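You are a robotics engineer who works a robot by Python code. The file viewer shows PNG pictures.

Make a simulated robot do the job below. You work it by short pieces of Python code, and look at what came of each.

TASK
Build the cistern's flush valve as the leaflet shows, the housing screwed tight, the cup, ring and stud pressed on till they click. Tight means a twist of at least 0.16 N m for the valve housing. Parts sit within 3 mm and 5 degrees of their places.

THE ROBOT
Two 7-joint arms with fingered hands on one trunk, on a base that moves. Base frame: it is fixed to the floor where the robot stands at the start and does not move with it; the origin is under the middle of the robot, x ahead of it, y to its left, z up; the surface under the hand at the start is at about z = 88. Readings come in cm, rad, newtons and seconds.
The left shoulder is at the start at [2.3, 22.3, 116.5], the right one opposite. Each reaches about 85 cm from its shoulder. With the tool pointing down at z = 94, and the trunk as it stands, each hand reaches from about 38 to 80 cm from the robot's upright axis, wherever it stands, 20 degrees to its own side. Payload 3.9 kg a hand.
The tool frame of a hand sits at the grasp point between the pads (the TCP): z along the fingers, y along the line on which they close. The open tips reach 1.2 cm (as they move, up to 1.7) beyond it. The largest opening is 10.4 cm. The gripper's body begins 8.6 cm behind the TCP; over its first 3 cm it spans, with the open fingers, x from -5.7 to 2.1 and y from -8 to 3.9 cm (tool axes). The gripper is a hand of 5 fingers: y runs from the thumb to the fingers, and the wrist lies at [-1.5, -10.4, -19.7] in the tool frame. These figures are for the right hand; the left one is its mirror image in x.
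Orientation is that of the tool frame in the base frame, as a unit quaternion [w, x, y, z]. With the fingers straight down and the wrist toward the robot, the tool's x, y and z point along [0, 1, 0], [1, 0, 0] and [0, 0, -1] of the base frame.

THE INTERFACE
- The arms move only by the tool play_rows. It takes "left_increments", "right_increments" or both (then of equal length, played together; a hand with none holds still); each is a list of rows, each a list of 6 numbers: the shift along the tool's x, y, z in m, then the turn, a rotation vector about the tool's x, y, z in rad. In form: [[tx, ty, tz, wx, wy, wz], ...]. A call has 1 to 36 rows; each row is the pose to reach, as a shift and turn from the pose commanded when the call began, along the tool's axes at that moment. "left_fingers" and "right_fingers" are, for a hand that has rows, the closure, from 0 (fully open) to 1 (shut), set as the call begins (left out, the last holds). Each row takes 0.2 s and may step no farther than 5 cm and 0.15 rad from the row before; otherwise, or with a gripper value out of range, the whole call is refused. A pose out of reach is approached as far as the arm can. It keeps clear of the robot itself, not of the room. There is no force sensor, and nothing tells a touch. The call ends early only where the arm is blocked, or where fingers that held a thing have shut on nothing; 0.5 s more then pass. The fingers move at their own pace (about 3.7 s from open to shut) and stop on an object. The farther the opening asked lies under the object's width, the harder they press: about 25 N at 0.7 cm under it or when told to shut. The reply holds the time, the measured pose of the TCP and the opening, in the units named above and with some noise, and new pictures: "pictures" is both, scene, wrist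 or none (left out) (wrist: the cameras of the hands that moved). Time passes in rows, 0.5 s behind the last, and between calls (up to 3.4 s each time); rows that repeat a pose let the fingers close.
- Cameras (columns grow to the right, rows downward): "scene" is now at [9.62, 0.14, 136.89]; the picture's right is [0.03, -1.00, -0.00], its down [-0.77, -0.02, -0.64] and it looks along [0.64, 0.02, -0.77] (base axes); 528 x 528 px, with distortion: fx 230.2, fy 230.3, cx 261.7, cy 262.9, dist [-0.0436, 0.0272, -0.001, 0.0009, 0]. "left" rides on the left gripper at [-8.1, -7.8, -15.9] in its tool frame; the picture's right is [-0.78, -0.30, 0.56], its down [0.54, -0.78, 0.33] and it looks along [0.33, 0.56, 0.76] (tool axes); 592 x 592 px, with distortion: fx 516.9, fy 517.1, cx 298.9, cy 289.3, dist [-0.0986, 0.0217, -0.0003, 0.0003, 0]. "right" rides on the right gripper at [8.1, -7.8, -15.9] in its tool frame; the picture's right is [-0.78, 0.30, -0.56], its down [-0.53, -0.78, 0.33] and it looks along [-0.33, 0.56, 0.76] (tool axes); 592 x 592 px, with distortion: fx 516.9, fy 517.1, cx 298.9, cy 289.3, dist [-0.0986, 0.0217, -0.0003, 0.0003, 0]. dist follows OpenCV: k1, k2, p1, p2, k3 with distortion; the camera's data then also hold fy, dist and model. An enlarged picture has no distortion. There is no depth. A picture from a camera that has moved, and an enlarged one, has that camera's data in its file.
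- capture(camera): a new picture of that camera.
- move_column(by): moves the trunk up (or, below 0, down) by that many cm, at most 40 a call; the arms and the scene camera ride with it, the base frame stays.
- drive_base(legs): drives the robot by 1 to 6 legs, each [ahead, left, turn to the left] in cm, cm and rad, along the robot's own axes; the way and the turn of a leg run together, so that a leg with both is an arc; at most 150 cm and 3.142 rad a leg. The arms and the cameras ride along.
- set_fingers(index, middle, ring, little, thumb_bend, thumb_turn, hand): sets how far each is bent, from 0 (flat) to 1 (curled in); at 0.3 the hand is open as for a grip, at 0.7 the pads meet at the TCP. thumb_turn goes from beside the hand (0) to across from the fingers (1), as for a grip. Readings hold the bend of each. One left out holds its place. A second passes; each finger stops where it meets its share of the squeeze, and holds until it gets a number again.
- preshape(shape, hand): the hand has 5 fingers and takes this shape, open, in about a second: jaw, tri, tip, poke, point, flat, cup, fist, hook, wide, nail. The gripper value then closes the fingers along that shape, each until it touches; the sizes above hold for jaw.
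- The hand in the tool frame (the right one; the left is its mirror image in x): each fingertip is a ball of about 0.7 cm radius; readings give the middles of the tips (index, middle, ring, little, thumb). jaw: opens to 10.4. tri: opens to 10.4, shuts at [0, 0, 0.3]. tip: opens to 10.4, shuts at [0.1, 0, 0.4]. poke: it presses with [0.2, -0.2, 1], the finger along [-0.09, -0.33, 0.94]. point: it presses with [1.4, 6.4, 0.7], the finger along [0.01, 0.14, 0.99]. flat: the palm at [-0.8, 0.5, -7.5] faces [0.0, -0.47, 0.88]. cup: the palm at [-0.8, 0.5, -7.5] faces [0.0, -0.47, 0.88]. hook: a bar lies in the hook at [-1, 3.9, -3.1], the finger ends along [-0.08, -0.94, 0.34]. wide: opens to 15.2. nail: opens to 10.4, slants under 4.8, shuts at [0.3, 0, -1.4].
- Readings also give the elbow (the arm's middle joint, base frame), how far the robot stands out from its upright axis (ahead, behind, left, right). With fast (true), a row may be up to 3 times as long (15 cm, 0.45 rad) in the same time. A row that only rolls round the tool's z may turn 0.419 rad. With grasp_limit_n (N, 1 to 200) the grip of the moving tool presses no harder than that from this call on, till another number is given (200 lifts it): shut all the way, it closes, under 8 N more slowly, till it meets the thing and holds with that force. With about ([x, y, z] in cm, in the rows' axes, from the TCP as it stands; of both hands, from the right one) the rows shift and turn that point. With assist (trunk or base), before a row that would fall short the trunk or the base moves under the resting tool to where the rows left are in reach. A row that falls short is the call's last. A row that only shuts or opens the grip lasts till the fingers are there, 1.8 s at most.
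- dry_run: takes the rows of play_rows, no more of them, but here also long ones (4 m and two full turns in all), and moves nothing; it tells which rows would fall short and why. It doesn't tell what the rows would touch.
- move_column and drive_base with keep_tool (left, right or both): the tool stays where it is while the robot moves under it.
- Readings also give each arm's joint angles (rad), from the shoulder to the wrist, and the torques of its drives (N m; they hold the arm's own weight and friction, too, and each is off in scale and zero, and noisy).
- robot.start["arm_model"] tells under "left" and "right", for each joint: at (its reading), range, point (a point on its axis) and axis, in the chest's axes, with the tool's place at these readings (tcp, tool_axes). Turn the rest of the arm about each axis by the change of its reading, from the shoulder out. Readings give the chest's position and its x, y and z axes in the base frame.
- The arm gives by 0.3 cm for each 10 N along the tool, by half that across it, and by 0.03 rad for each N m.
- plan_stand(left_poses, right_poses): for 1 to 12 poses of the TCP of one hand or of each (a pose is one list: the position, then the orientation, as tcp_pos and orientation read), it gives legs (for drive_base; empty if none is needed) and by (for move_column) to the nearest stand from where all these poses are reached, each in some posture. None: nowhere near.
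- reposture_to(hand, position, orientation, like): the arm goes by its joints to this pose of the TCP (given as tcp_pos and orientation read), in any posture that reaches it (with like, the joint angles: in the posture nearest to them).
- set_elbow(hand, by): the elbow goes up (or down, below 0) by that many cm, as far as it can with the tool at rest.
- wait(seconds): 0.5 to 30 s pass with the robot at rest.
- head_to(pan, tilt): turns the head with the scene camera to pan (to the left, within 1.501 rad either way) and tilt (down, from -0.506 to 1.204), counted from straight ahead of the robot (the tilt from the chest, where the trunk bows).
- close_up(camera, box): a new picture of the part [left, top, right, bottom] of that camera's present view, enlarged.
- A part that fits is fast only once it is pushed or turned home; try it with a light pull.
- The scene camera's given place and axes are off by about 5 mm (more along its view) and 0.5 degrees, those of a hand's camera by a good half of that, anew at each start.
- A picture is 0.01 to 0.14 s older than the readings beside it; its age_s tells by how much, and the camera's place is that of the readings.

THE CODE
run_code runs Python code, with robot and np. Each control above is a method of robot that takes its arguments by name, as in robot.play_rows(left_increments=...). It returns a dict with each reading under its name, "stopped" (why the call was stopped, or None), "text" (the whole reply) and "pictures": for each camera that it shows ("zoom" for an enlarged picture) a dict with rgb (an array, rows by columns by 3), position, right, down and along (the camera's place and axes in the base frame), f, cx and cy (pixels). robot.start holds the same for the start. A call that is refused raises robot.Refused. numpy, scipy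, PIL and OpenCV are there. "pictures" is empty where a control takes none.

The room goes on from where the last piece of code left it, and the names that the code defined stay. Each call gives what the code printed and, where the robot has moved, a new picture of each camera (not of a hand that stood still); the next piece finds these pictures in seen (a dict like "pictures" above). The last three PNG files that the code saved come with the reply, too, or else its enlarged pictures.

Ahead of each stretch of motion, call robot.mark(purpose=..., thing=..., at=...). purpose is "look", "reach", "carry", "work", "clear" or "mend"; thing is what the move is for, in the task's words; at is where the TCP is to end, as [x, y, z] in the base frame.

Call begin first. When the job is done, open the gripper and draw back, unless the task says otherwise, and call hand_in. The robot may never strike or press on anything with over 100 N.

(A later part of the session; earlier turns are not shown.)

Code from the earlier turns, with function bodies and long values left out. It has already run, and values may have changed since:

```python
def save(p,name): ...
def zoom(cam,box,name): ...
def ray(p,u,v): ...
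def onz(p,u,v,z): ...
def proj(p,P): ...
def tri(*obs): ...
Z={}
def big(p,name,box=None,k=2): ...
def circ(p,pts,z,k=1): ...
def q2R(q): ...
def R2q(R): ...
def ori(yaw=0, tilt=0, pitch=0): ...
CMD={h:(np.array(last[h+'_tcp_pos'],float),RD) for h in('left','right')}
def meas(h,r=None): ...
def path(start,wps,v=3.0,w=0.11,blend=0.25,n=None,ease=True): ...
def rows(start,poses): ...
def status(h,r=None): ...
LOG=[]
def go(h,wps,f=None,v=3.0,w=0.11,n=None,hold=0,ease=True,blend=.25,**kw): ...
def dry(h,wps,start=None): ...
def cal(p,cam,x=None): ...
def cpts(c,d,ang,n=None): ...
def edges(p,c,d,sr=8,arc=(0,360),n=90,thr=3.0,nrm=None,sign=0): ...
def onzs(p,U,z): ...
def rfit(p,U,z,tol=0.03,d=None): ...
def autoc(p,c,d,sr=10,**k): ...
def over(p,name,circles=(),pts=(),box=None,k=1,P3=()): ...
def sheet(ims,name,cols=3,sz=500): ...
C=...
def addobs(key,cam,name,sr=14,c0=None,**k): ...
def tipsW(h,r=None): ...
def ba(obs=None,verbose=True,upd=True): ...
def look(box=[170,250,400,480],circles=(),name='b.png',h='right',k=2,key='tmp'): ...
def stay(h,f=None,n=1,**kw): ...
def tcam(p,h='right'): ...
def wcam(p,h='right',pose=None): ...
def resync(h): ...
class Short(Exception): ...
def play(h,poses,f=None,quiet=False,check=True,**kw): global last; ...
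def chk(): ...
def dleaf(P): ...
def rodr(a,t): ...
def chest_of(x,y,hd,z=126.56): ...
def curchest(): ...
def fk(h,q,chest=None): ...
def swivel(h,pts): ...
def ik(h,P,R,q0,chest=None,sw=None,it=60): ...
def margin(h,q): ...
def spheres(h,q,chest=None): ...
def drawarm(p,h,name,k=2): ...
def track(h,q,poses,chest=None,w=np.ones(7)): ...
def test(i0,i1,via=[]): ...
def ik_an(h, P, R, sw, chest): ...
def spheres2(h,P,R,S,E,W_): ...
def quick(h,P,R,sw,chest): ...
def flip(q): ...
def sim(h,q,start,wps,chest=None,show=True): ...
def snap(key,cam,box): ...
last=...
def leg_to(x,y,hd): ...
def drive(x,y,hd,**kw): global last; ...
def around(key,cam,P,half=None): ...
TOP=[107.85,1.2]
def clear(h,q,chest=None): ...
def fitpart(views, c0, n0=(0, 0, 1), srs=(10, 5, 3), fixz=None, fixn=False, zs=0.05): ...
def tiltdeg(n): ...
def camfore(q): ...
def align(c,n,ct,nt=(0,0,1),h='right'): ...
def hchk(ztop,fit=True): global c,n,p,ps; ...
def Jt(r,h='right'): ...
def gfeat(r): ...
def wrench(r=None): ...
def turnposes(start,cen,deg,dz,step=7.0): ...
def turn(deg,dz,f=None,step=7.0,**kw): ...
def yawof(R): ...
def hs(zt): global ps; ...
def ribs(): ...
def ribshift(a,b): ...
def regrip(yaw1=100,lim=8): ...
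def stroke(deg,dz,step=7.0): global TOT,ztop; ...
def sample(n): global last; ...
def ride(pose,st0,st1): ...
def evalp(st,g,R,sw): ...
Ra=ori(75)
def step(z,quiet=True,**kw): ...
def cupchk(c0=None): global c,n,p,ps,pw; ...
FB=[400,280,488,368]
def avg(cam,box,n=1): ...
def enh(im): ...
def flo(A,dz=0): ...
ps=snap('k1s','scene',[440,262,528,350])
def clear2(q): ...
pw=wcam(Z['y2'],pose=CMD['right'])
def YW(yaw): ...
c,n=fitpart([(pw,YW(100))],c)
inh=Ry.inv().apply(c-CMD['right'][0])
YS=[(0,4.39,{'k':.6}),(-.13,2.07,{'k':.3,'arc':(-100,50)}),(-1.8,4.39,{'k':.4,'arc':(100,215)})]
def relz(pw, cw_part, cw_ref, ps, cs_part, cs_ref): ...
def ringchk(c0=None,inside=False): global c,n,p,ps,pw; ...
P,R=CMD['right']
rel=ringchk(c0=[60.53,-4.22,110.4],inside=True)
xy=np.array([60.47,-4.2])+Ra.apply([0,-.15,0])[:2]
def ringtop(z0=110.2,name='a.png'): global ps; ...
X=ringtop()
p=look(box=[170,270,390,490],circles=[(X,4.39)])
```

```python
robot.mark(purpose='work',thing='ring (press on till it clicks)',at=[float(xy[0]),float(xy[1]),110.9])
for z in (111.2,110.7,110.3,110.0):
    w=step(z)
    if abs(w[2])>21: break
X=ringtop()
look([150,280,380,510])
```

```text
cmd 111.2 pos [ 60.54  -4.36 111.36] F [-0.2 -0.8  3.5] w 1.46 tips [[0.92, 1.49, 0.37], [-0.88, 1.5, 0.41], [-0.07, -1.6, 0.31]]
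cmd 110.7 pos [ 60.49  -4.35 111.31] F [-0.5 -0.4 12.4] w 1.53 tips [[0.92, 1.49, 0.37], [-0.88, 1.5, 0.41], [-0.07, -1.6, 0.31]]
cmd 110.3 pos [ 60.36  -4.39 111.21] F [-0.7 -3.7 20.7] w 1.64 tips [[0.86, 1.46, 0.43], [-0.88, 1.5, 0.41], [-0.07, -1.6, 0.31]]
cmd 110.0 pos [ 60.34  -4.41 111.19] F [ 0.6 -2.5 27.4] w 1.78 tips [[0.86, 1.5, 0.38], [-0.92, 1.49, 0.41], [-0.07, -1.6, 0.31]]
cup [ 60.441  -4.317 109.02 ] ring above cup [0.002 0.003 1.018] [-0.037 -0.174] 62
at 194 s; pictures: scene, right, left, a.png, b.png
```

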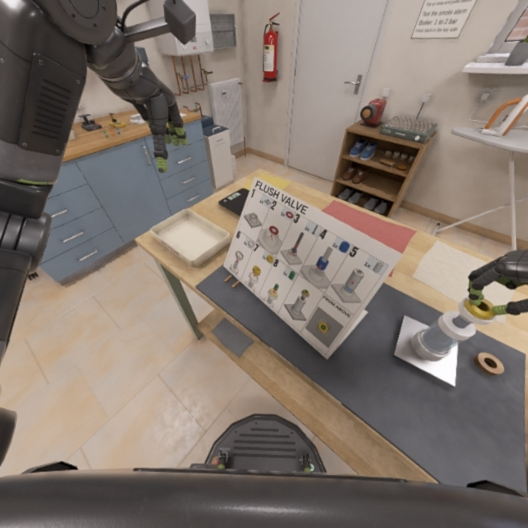

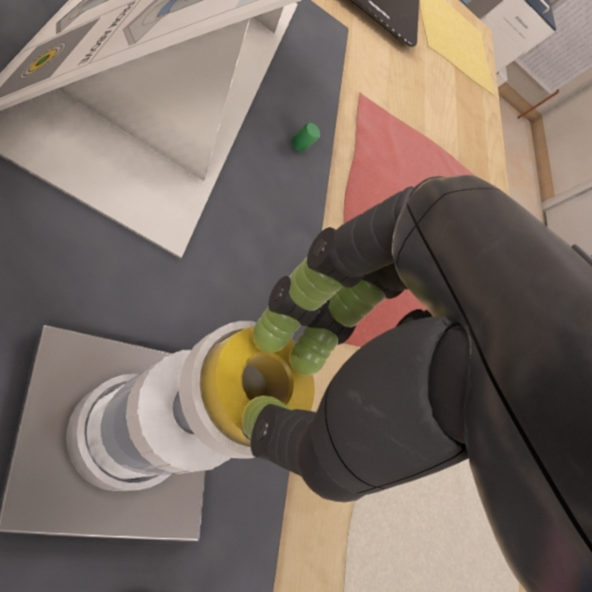

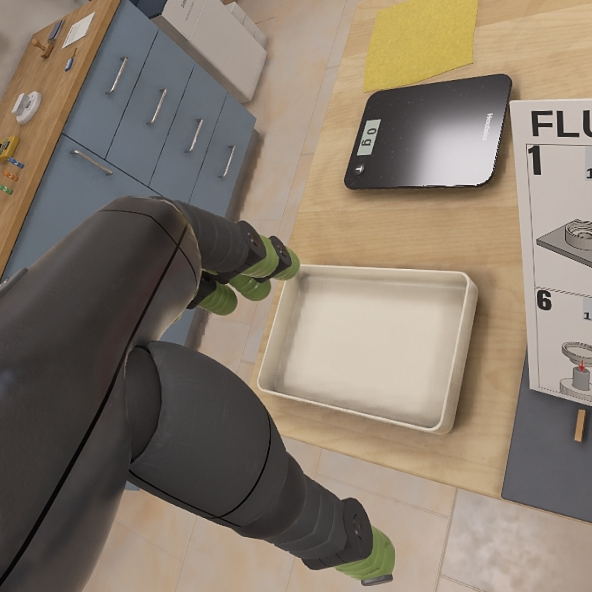

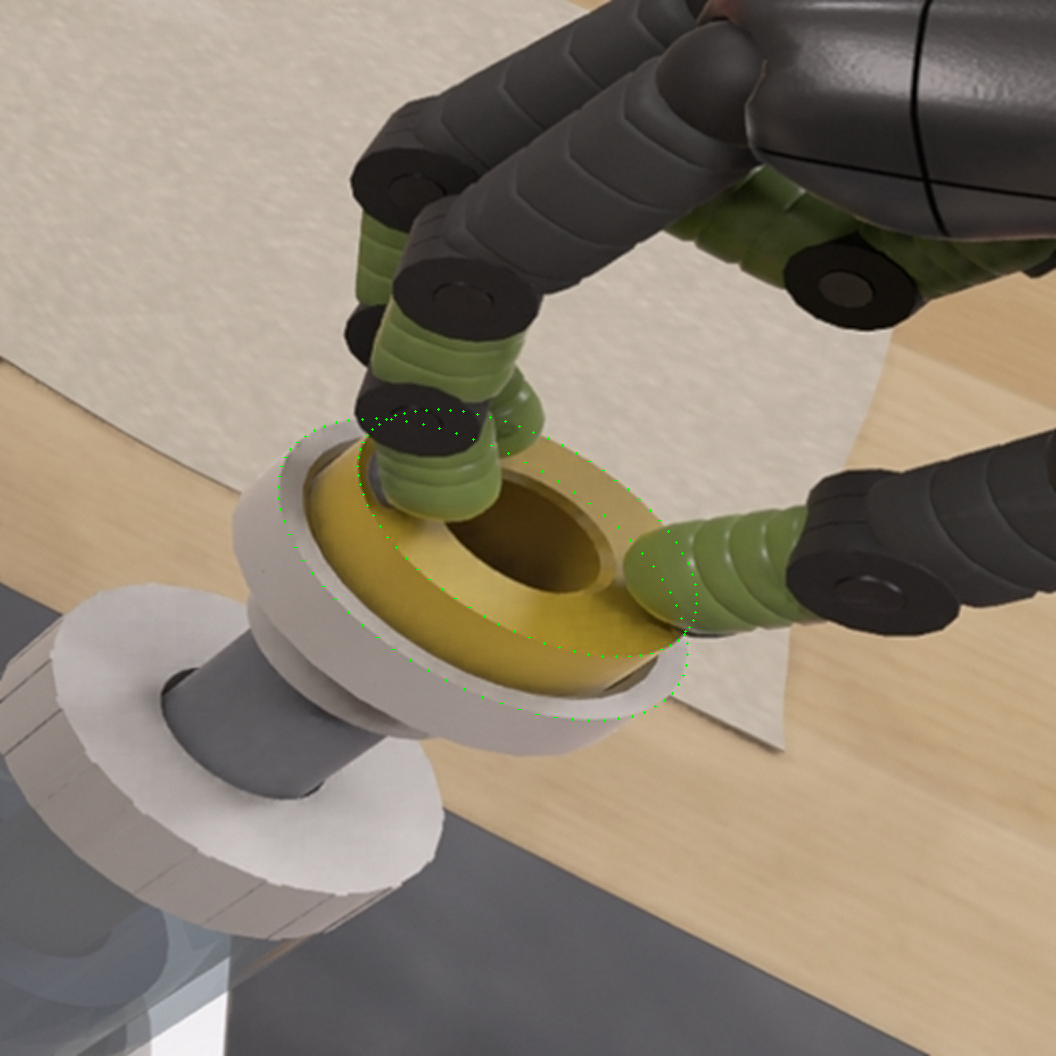

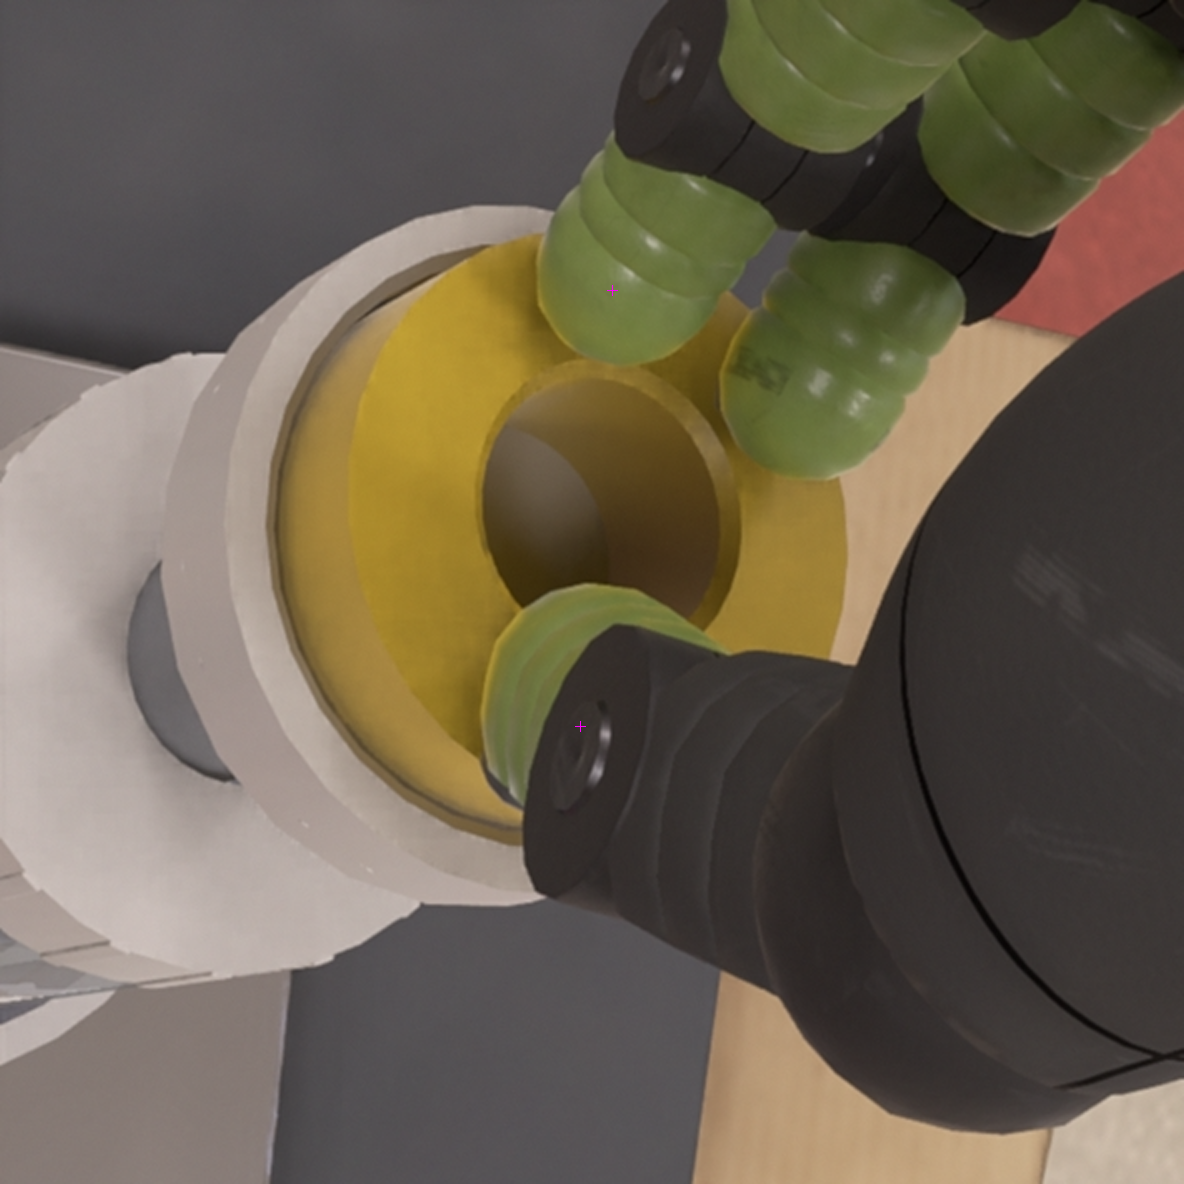

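```python
for i in range(3): X=ringtop()
look([225,340,315,430],k=2)
print([ (round(l[2]['t'],1), np.round(l[1][0],2).tolist(), l[2]['right_width'], np.round(wrench(l[2])[:3],1).tolist()) for l in LOG[-22:]])
```

```text
cup [ 60.439  -4.316 109.02 ] ring above cup [0.001 0.001 1.02 ] [-0.041 -0.13 ] 62
cup [ 60.439  -4.316 109.02 ] ring above cup [0.    0.001 1.026] [ 0.112 -0.091] 62
cup [ 60.438  -4.316 109.02 ] ring above cup [0.001 0.003 1.02 ] [-0.046 -0.141] 63
[(167.0, [60.57, -4.11, 109.7], 4.48, [-0.1, -0.0, 0.2]), (167.7, [60.57, -4.11, 109.3], 4.48, [0.7, 1.1, 1.0]), (168.4, [60.57, -4.11, 108.95], 4.52, [-1.1, -0.7, 2.5]), (169.0, [60.57, -4.11, 108.65], 4.49, [-1.5, -0.5, 5.3]), (169.7, [60.52, -4.11, 108.25], 4.33, [1.6, -0.3, 9.8]), (170.4, [60.52, -4.11, 107.75], 4.35, [0.4, -2.6, 19.7]), (171.3, [60.52, -4.11, 108.85], 4.29, [0.9, 2.1, -0.9]), (172.0, [60.52, -4.11, 109.4], 4.29, [-0.1, 0.4, -1.5]), (173.1, [60.52, -4.05, 108.35], 4.32, [0.3, -0.7, 9.3]), (173.9, [60.52, -4.05, 108.8], 5.42, [-0.6, -0.1, 1.9]), (178.6, [71.18, 7.17, 93.9], 6.98, [-1.0, 0.1, 0.8]), (179.8, [71.17, 7.23, 90.93], 5.67, [-0.4, 0.0, 0.7]), (181.6, [71.17, 7.23, 90.93], 3.55, [-0.2, 0.1, 0.7]), (185.9, [60.66, -4.23, 111.45], 3.61, [-0.7, -0.4, 0.9]), (187.0, [60.64, -4.25, 110.2], 3.63, [0.4, 1.4, 5.9]), (187.8, [60.64, -4.25, 110.5], 4.34, [0.3, -0.1, -0.3]), (189.3, [60.43, -4.34, 112.6], 5.74, [-0.9, 0.1, 0.6]), (191.4, [60.43, -4.34, 112.0], 1.47, [-1.4, -0.5, 0.8]), (192.4, [60.43, -4.34, 111.2], 1.46, [-0.2, -0.8, 3.5]), (193.0, [60.43, -4.34, 110.7], 1.53, [-0.5, -0.4, 12.4]), (193.7, [60.43, -4.34, 110.3], 1.64, [-0.7, -3.7, 20.7]), (194.3, [60.43, -4.34, 110.0], 1.78, [0.6, -2.5, 27.4])]
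at 194 s; pictures: a.png, b.png
```

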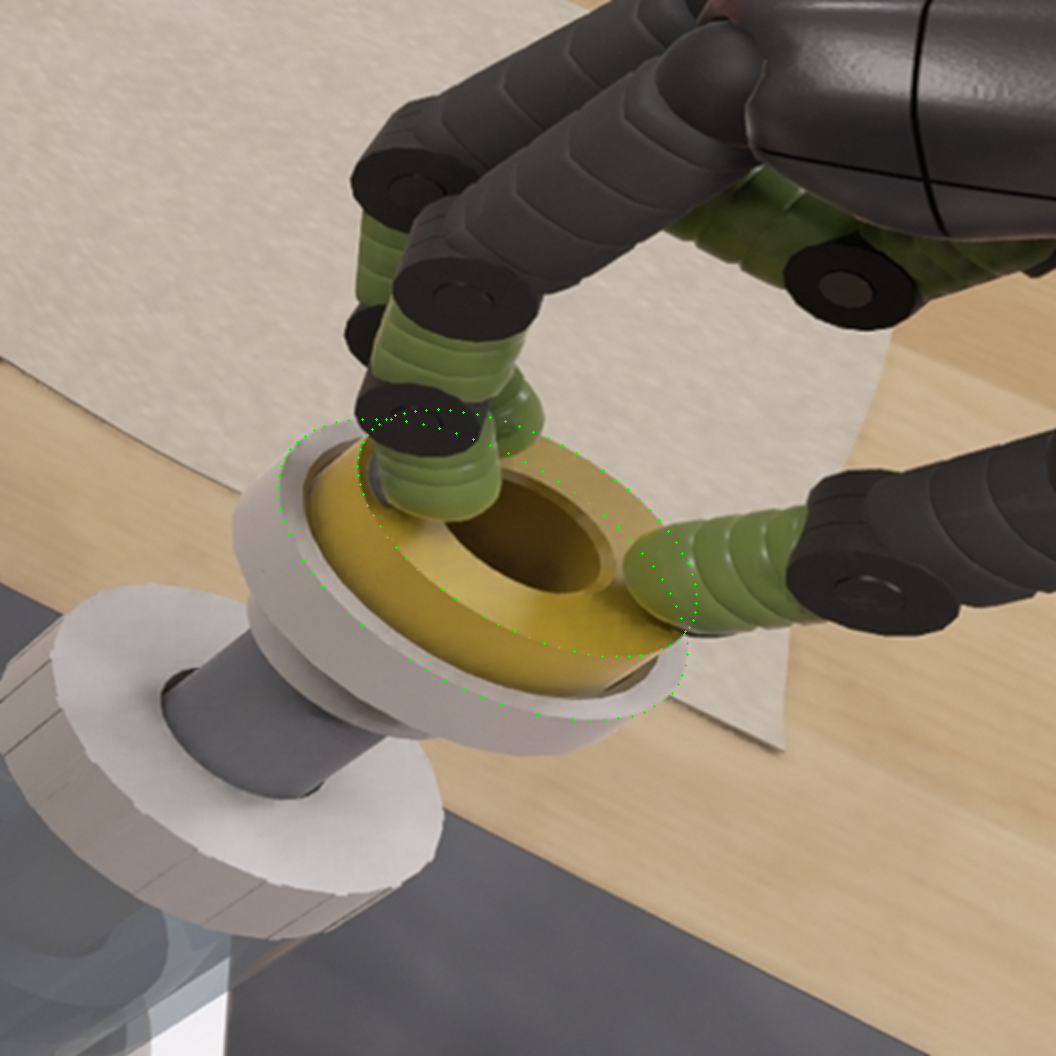

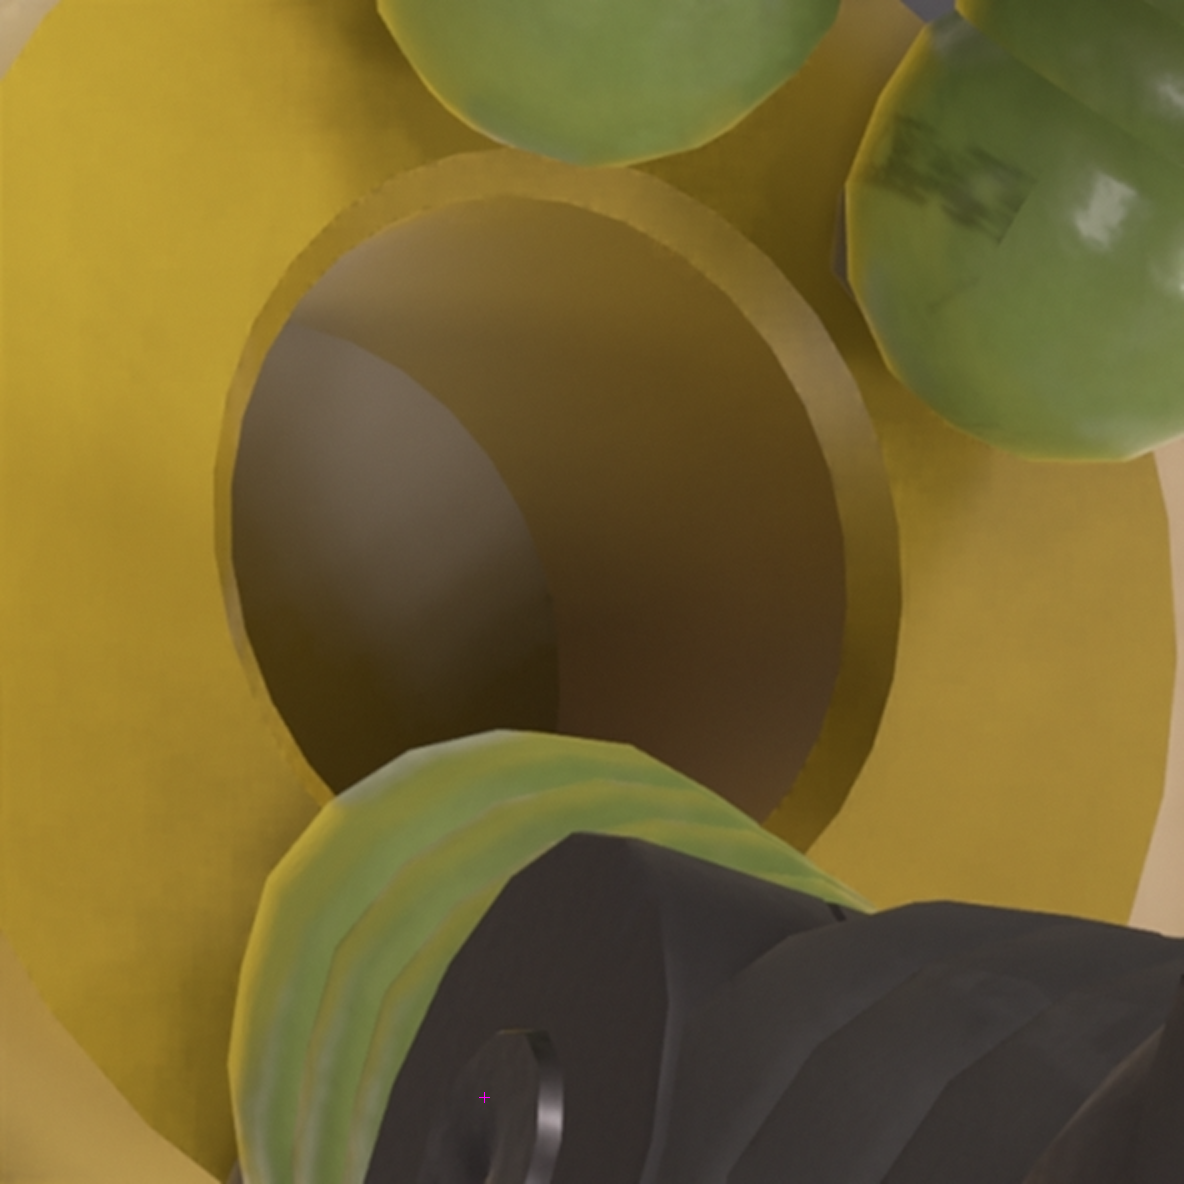

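```python
Ra=CMD['right'][1]
robot.mark(purpose='work',thing='ring (light pull to check the click)',at=[60.54,-4.2,110.45])
go('right',[(np.r_[xy,111.9],Ra)],v=1.0,quiet=True)
xy=np.array([60.54,-4.2])
P0=CMD['right'][0].copy()
ps_=[(np.r_[P0[:2]+(xy-P0[:2])*min(1,(i+1)/4),z],Ra) for i,z in enumerate([112.0,112.0,111.9,111.7,111.3,110.8,110.45])]
play('right',ps_,f=0.52)
print(wrench()[:3])
X=ringtop()
A0=avg('scene',FB)
look([150,280,380,510])
```

```text
right t 197.1 stop None pos [ 60.53  -4.38 110.38] err [-0.01 -0.18 -0.07] rot err(deg,base) [ 0.197 -0.257  0.295] w 4.89
   q [1.772, 1.84, -1.592, 2.128, 1.881, -1.15, -0.447] tau [3.2, -3.08, 7.31, 1.29, -0.01, 0.78, 0.09] elbow [39.13, -37.08, 124.71] chest [10.25, 9.14, 126.29]
   tips [[0.87, 3.22, 0.43], [-0.92, 3.18, 0.45], [-2.56, -0.75, -5.47], [-3.56, -0.74, -6.23], [0.01, -3.3, 0.32]] bend [0.51, 0.5, 0.95, 0.96, 0.53, 1.0]
[0.764 0.302 1.489]
cup [ 60.51  -4.36 109.02] ring above cup [0.    0.    1.003] [-0.213  0.107] 90
at 197 s; pictures: scene, right, left, a.png, b.png
```

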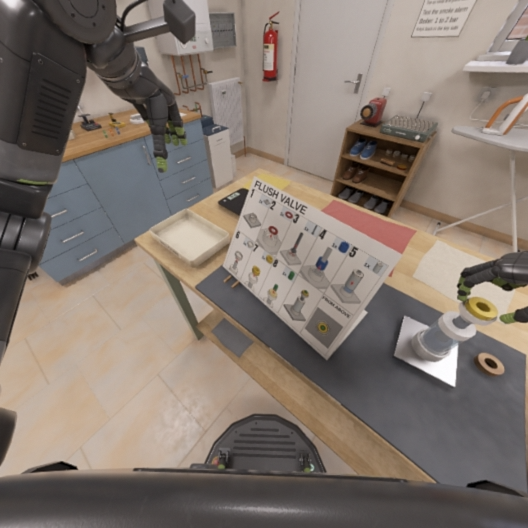

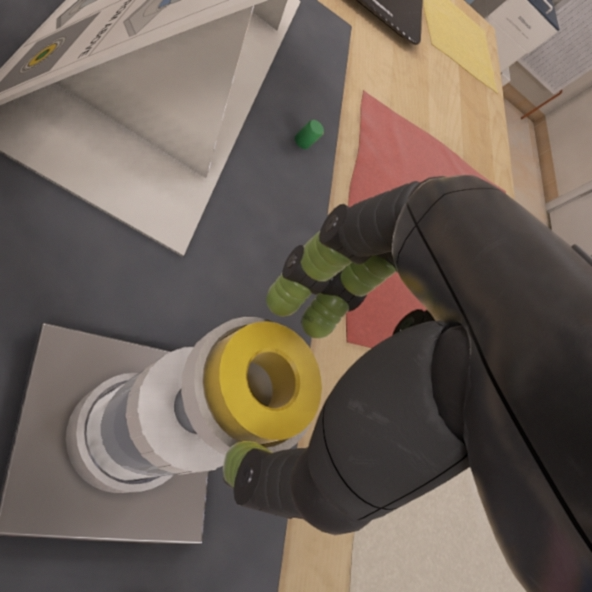

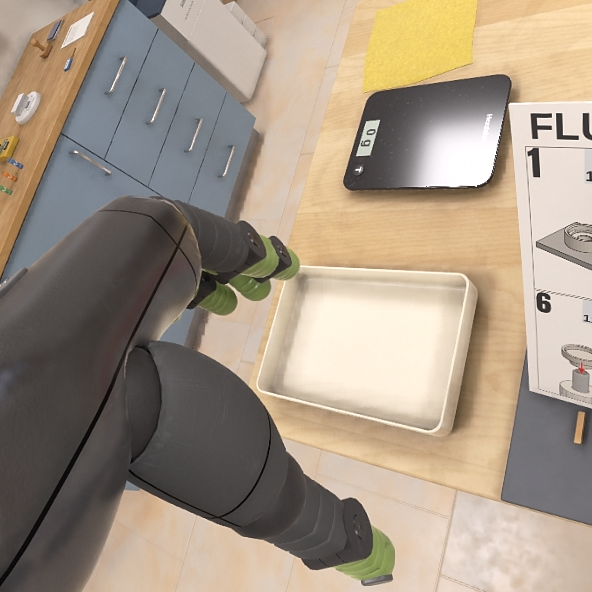

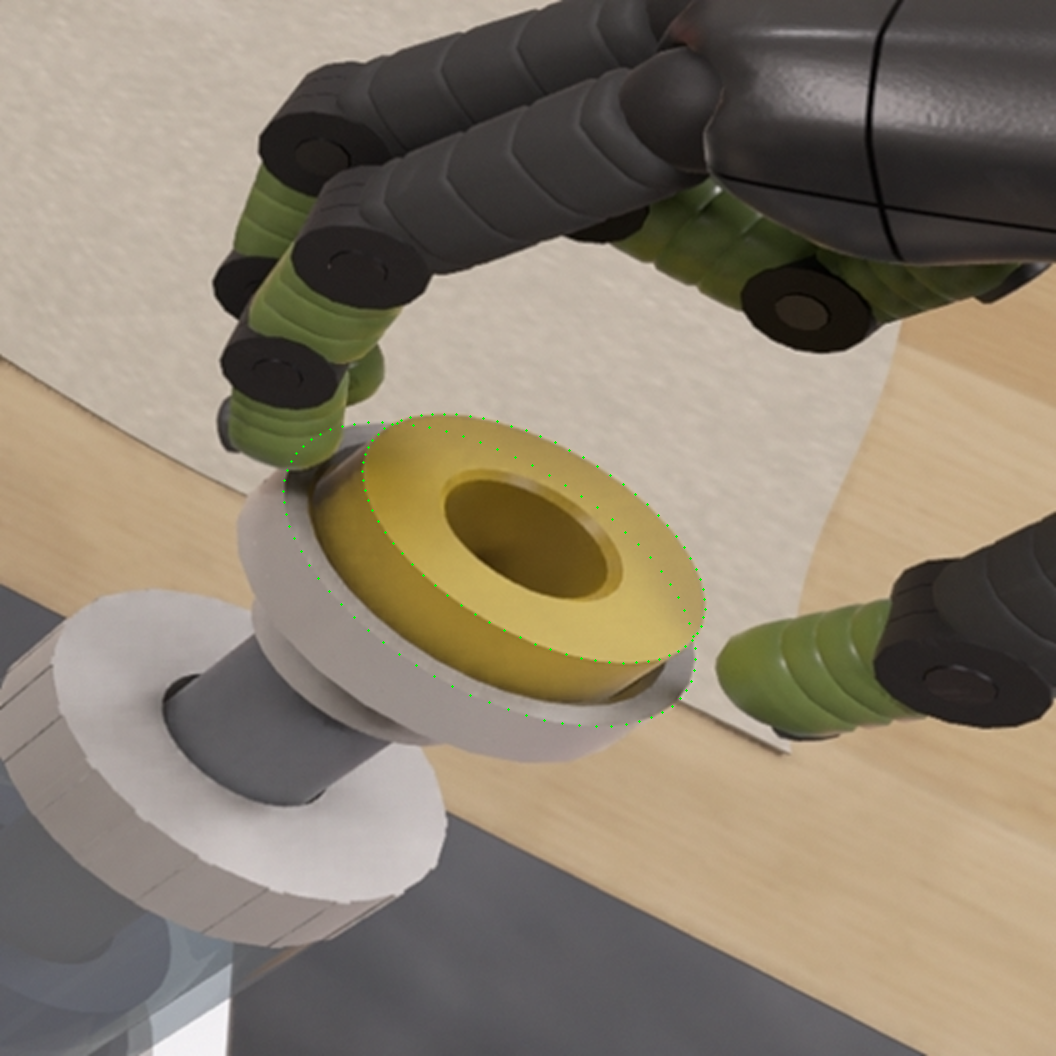

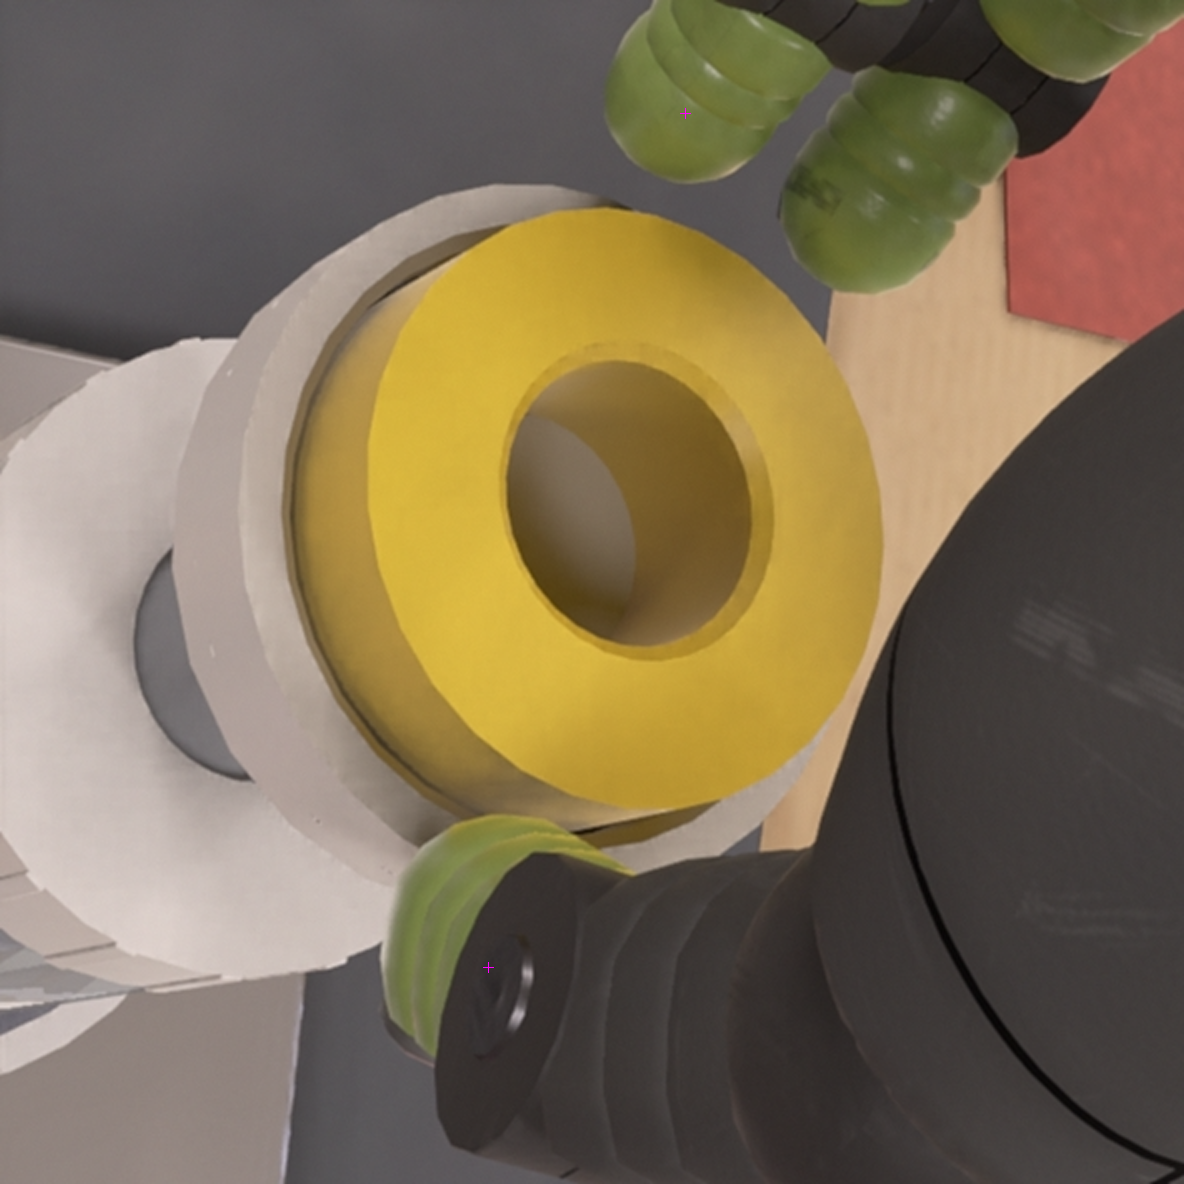

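```python
go('right',[(np.r_[xy,110.35],Ra)],f=0.8,n=1,hold=4,grasp_limit_n=10)
print(wrench()[:3])
A0=avg('scene',FB)
X=ringtop(name='c.png')
w=step(110.95)
A1=avg('scene',FB)
X=ringtop()
from PIL import Image
a,b=flo(A0),flo(A1)
a=np.array(a);b=np.array(b)
Image.fromarray(np.hstack([a,b])).save('b.png')
```

```text
right t 198.6 stop None pos [ 60.53  -4.26 110.31] err [-0.01 -0.06 -0.04] rot err(deg,base) [ 0.197 -0.257  0.295] w 3.74
   q [1.77, 1.84, -1.593, 2.129, 1.88, -1.145, -0.447] tau [3.39, -3.53, 7.03, 0.91, 0.07, 0.54, 0.07] elbow [39.02, -36.89, 125.1] chest [10.23, 9.14, 126.29]
   tips [[0.92, 2.56, 0.38], [-0.9, 2.46, 0.37], [-2.37, -0.69, -6.29], [-3.61, -0.7, -6.77], [-0.09, -2.68, 0.28]] bend [0.55, 0.56, 1.0, 1.0, 0.56, 1.0]
[-0.299  0.665  1.182]
cup [ 60.474  -4.275 109.02 ] ring above cup [0.002 0.005 1.011] [-0.282  0.104] 74
cmd 110.95 pos [ 60.5   -4.27 110.92] F [-0.1 -0.3 -1.3] w 3.66 tips [[0.92, 2.56, 0.38], [-0.9, 2.46, 0.37], [0.08, -2.52, 0.2]]
cup [ 59.731  -4.086 109.02 ] ring above cup [0.017 0.036 1.041] [-0.079  0.147] 65
at 199 s; pictures: scene, right, c.png, a.png, b.png
```

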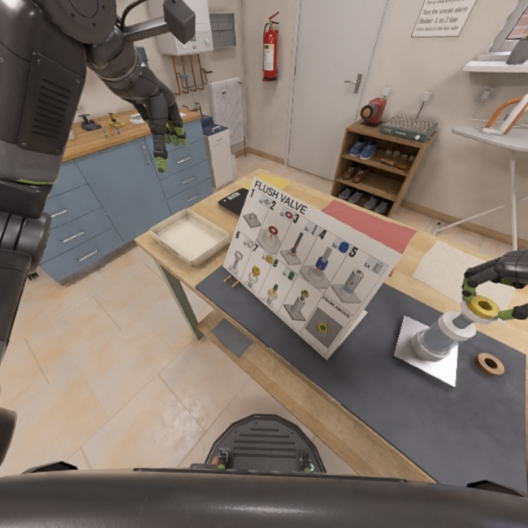

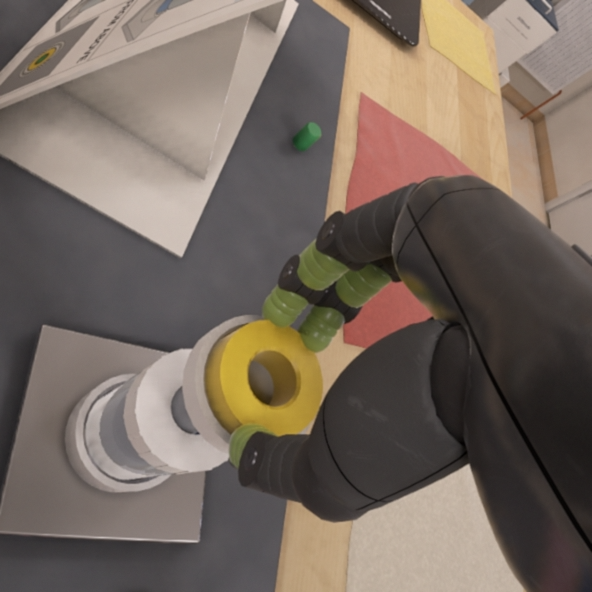

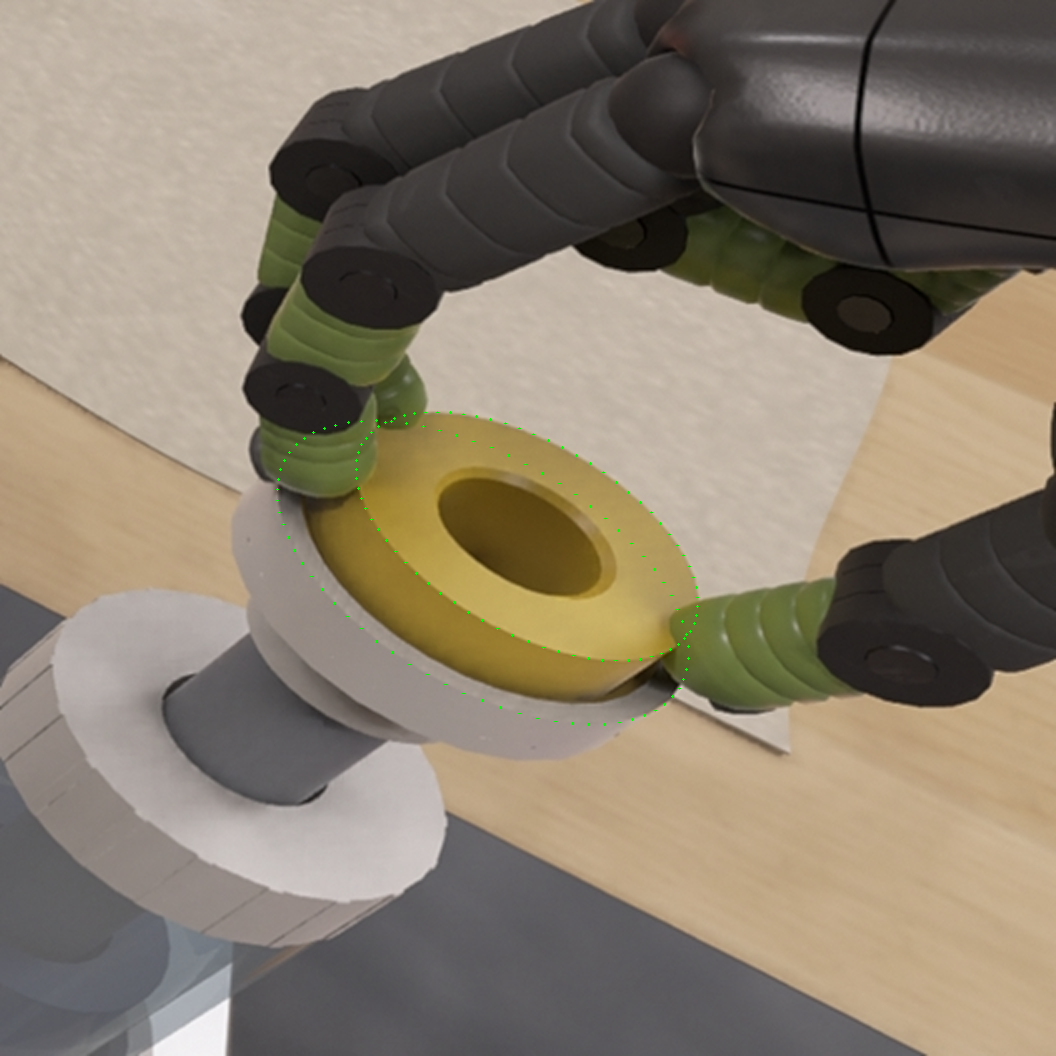

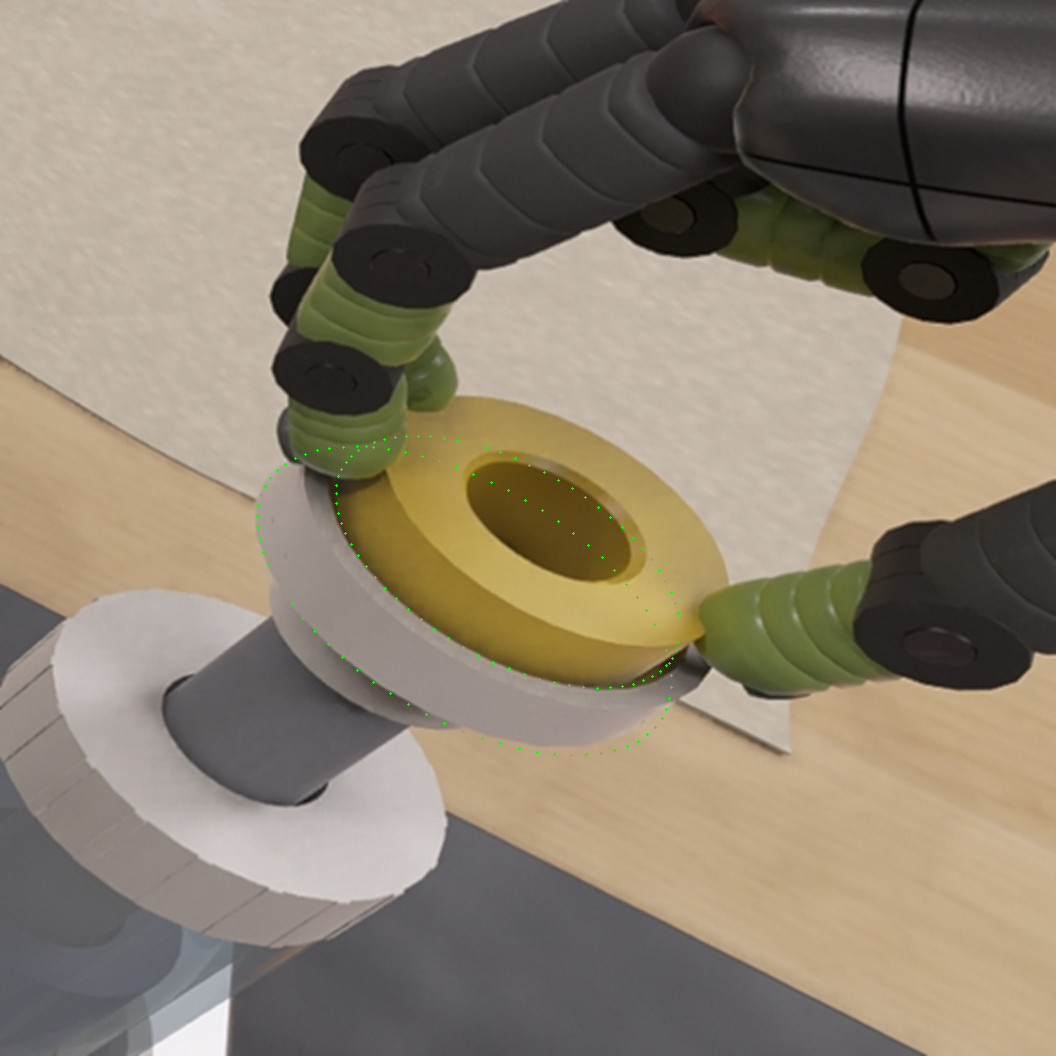

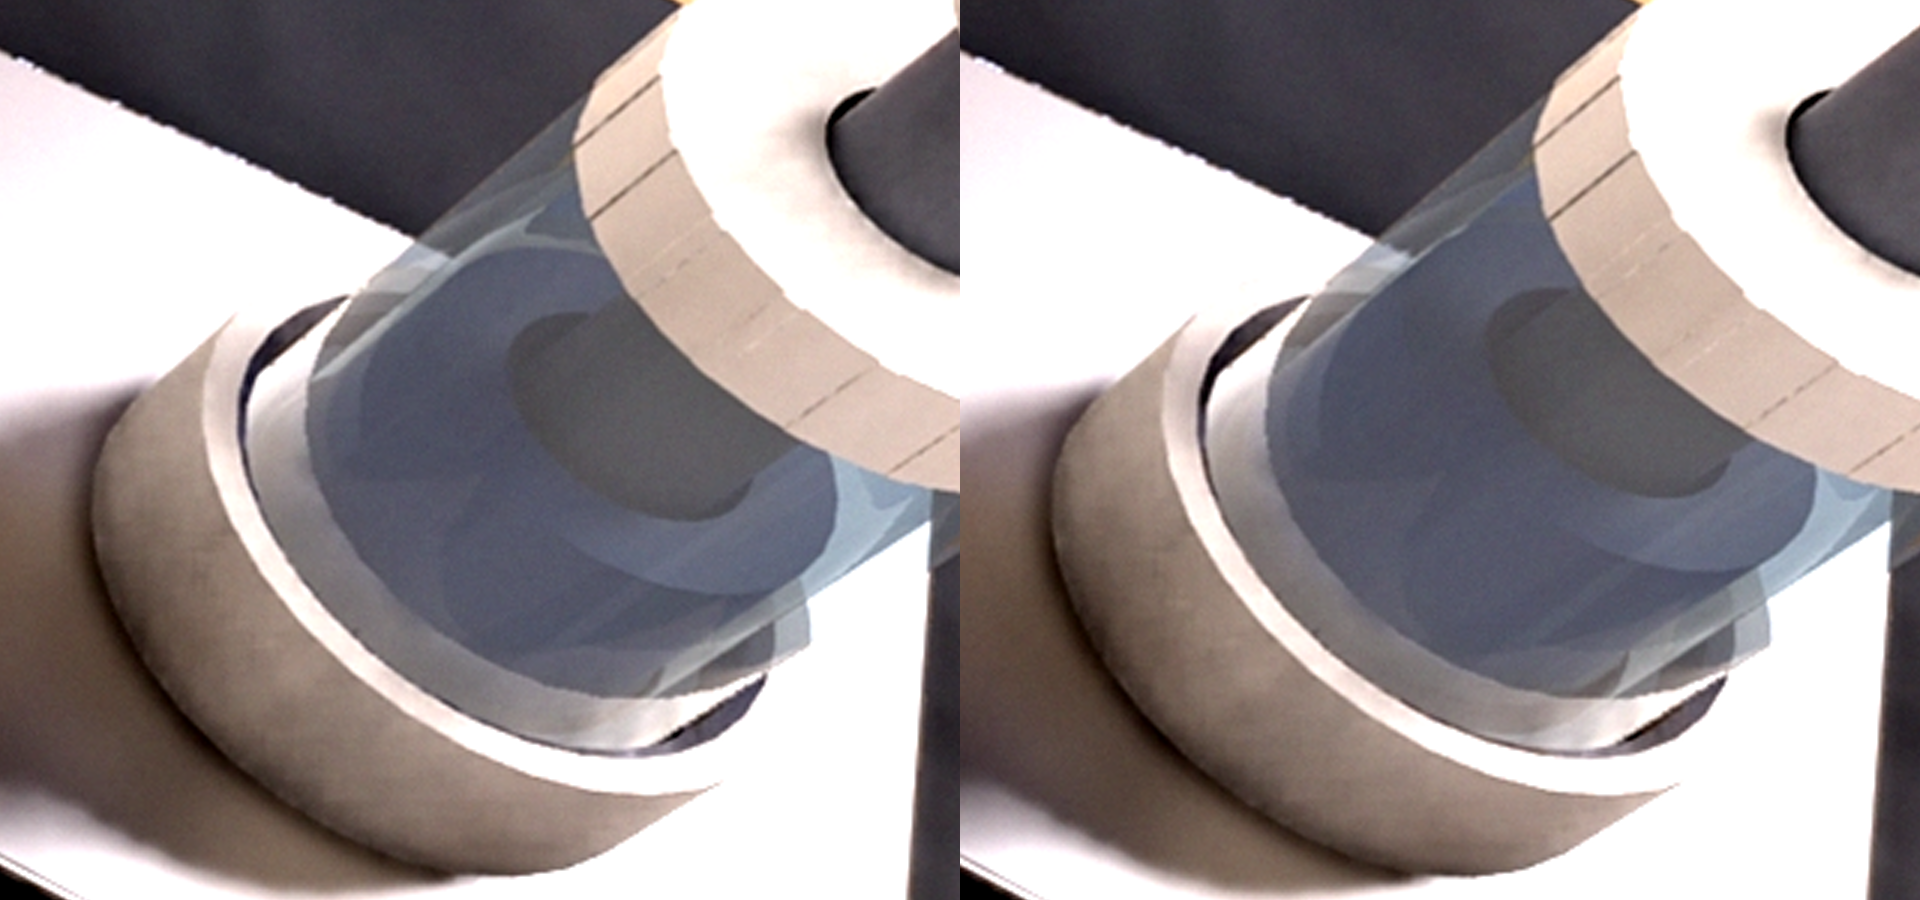

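```python
w=step(110.2)
robot.mark(purpose='clear',thing='ring',at=[60.54,-4.2,110.5])
go('right',[(np.r_[xy,110.4],Ra)],f=0.54,n=1,hold=1)
X=ringtop()
A2=avg('scene',FB)
Image.fromarray(np.hstack([np.array(flo(A0)),np.array(flo(A2))])).save('b.png')
p=snap('stud_far','right',[267,97,347,177])
print(C['stud'])
c,d,U=autoc(p,C['stud'][0],C['stud'][1],14,sign=-1);print(c,d,len(U))
over(p,'c.png',circles=[C['stud'],(c,1.72),(np.r_[c[:2],89.25],1.95)],k=2)
TOP[:]=[110.1,2.7]
Rc=ori(100);gs=np.array([72.72,29.73,91.9])
q=sim('right',last['right_joint angles'],CMD['right'],[(np.r_[xy,113],Ra),((74,15,113),ori(90)),(gs+[1.5,-1,9],Rc),(gs,Rc)])
```

```text
cmd 110.2 pos [ 60.62  -4.28 110.24] F [0.2 0.9 4.8] w 3.69 tips [[0.92, 2.56, 0.38], [-0.84, 2.55, 0.42], [-0.02, -2.57, 0.39]]
right t 201.2 stop None pos [ 60.52  -4.26 110.35] err [-0.02 -0.06 -0.05] rot err(deg,base) [ 0.197 -0.257  0.295] w 4.32
   q [1.765, 1.841, -1.587, 2.133, 1.881, -1.147, -0.445] tau [2.82, -2.95, 7.84, 1.1, 0.01, 0.74, 0.14] elbow [38.92, -36.49, 124.79] chest [10.25, 9.14, 126.29]
   tips [[0.88, 2.99, 0.46], [-0.9, 2.93, 0.31], [-2.47, -0.4, -6.45], [-3.75, -0.54, -6.98], [-0.11, -3.02, 0.38]] bend [0.52, 0.53, 1.0, 1.0, 0.54, 1.0]
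cup [ 60.576  -4.243 109.02 ] ring above cup [-0.001 -0.003  1.005] [-0.23  0.1 ] 90
(array([72.721, 29.727, 92.09 ]), np.float64(1.7234305754654506))
[72.87  29.983 92.09 ] 1.7122448501203544 87
   [ 60.54  -4.2  113.  ] q [ 1.79  1.81 -1.53  2.11  1.91 -1.22 -0.41] sw -11 err 0.0 minclear (9.8, 'fing') margin (0.4, 4)
   [ 74  15 113] q [ 1.71  1.04 -1.57  1.38  2.   -1.17 -0.67] sw -3 err 0.0 minclear (6.8, 'fing') margin (0.43, 4)
   [ 74.22  28.73 100.9 ] q [ 1.47  0.61 -1.57  0.96  2.05 -1.04 -0.94] sw 1 err 0.0 minclear (5.2, 'cam') margin (0.81, 5)
   [72.72 29.73 91.9 ] q [ 1.32  0.55 -1.58  0.91  2.04 -0.91 -1.02] sw 2 err 0.0 minclear (3.7, 'fore-stem') margin (0.82, 5)
at 201 s; pictures: scene, right, a.png, b.png, c.png
```

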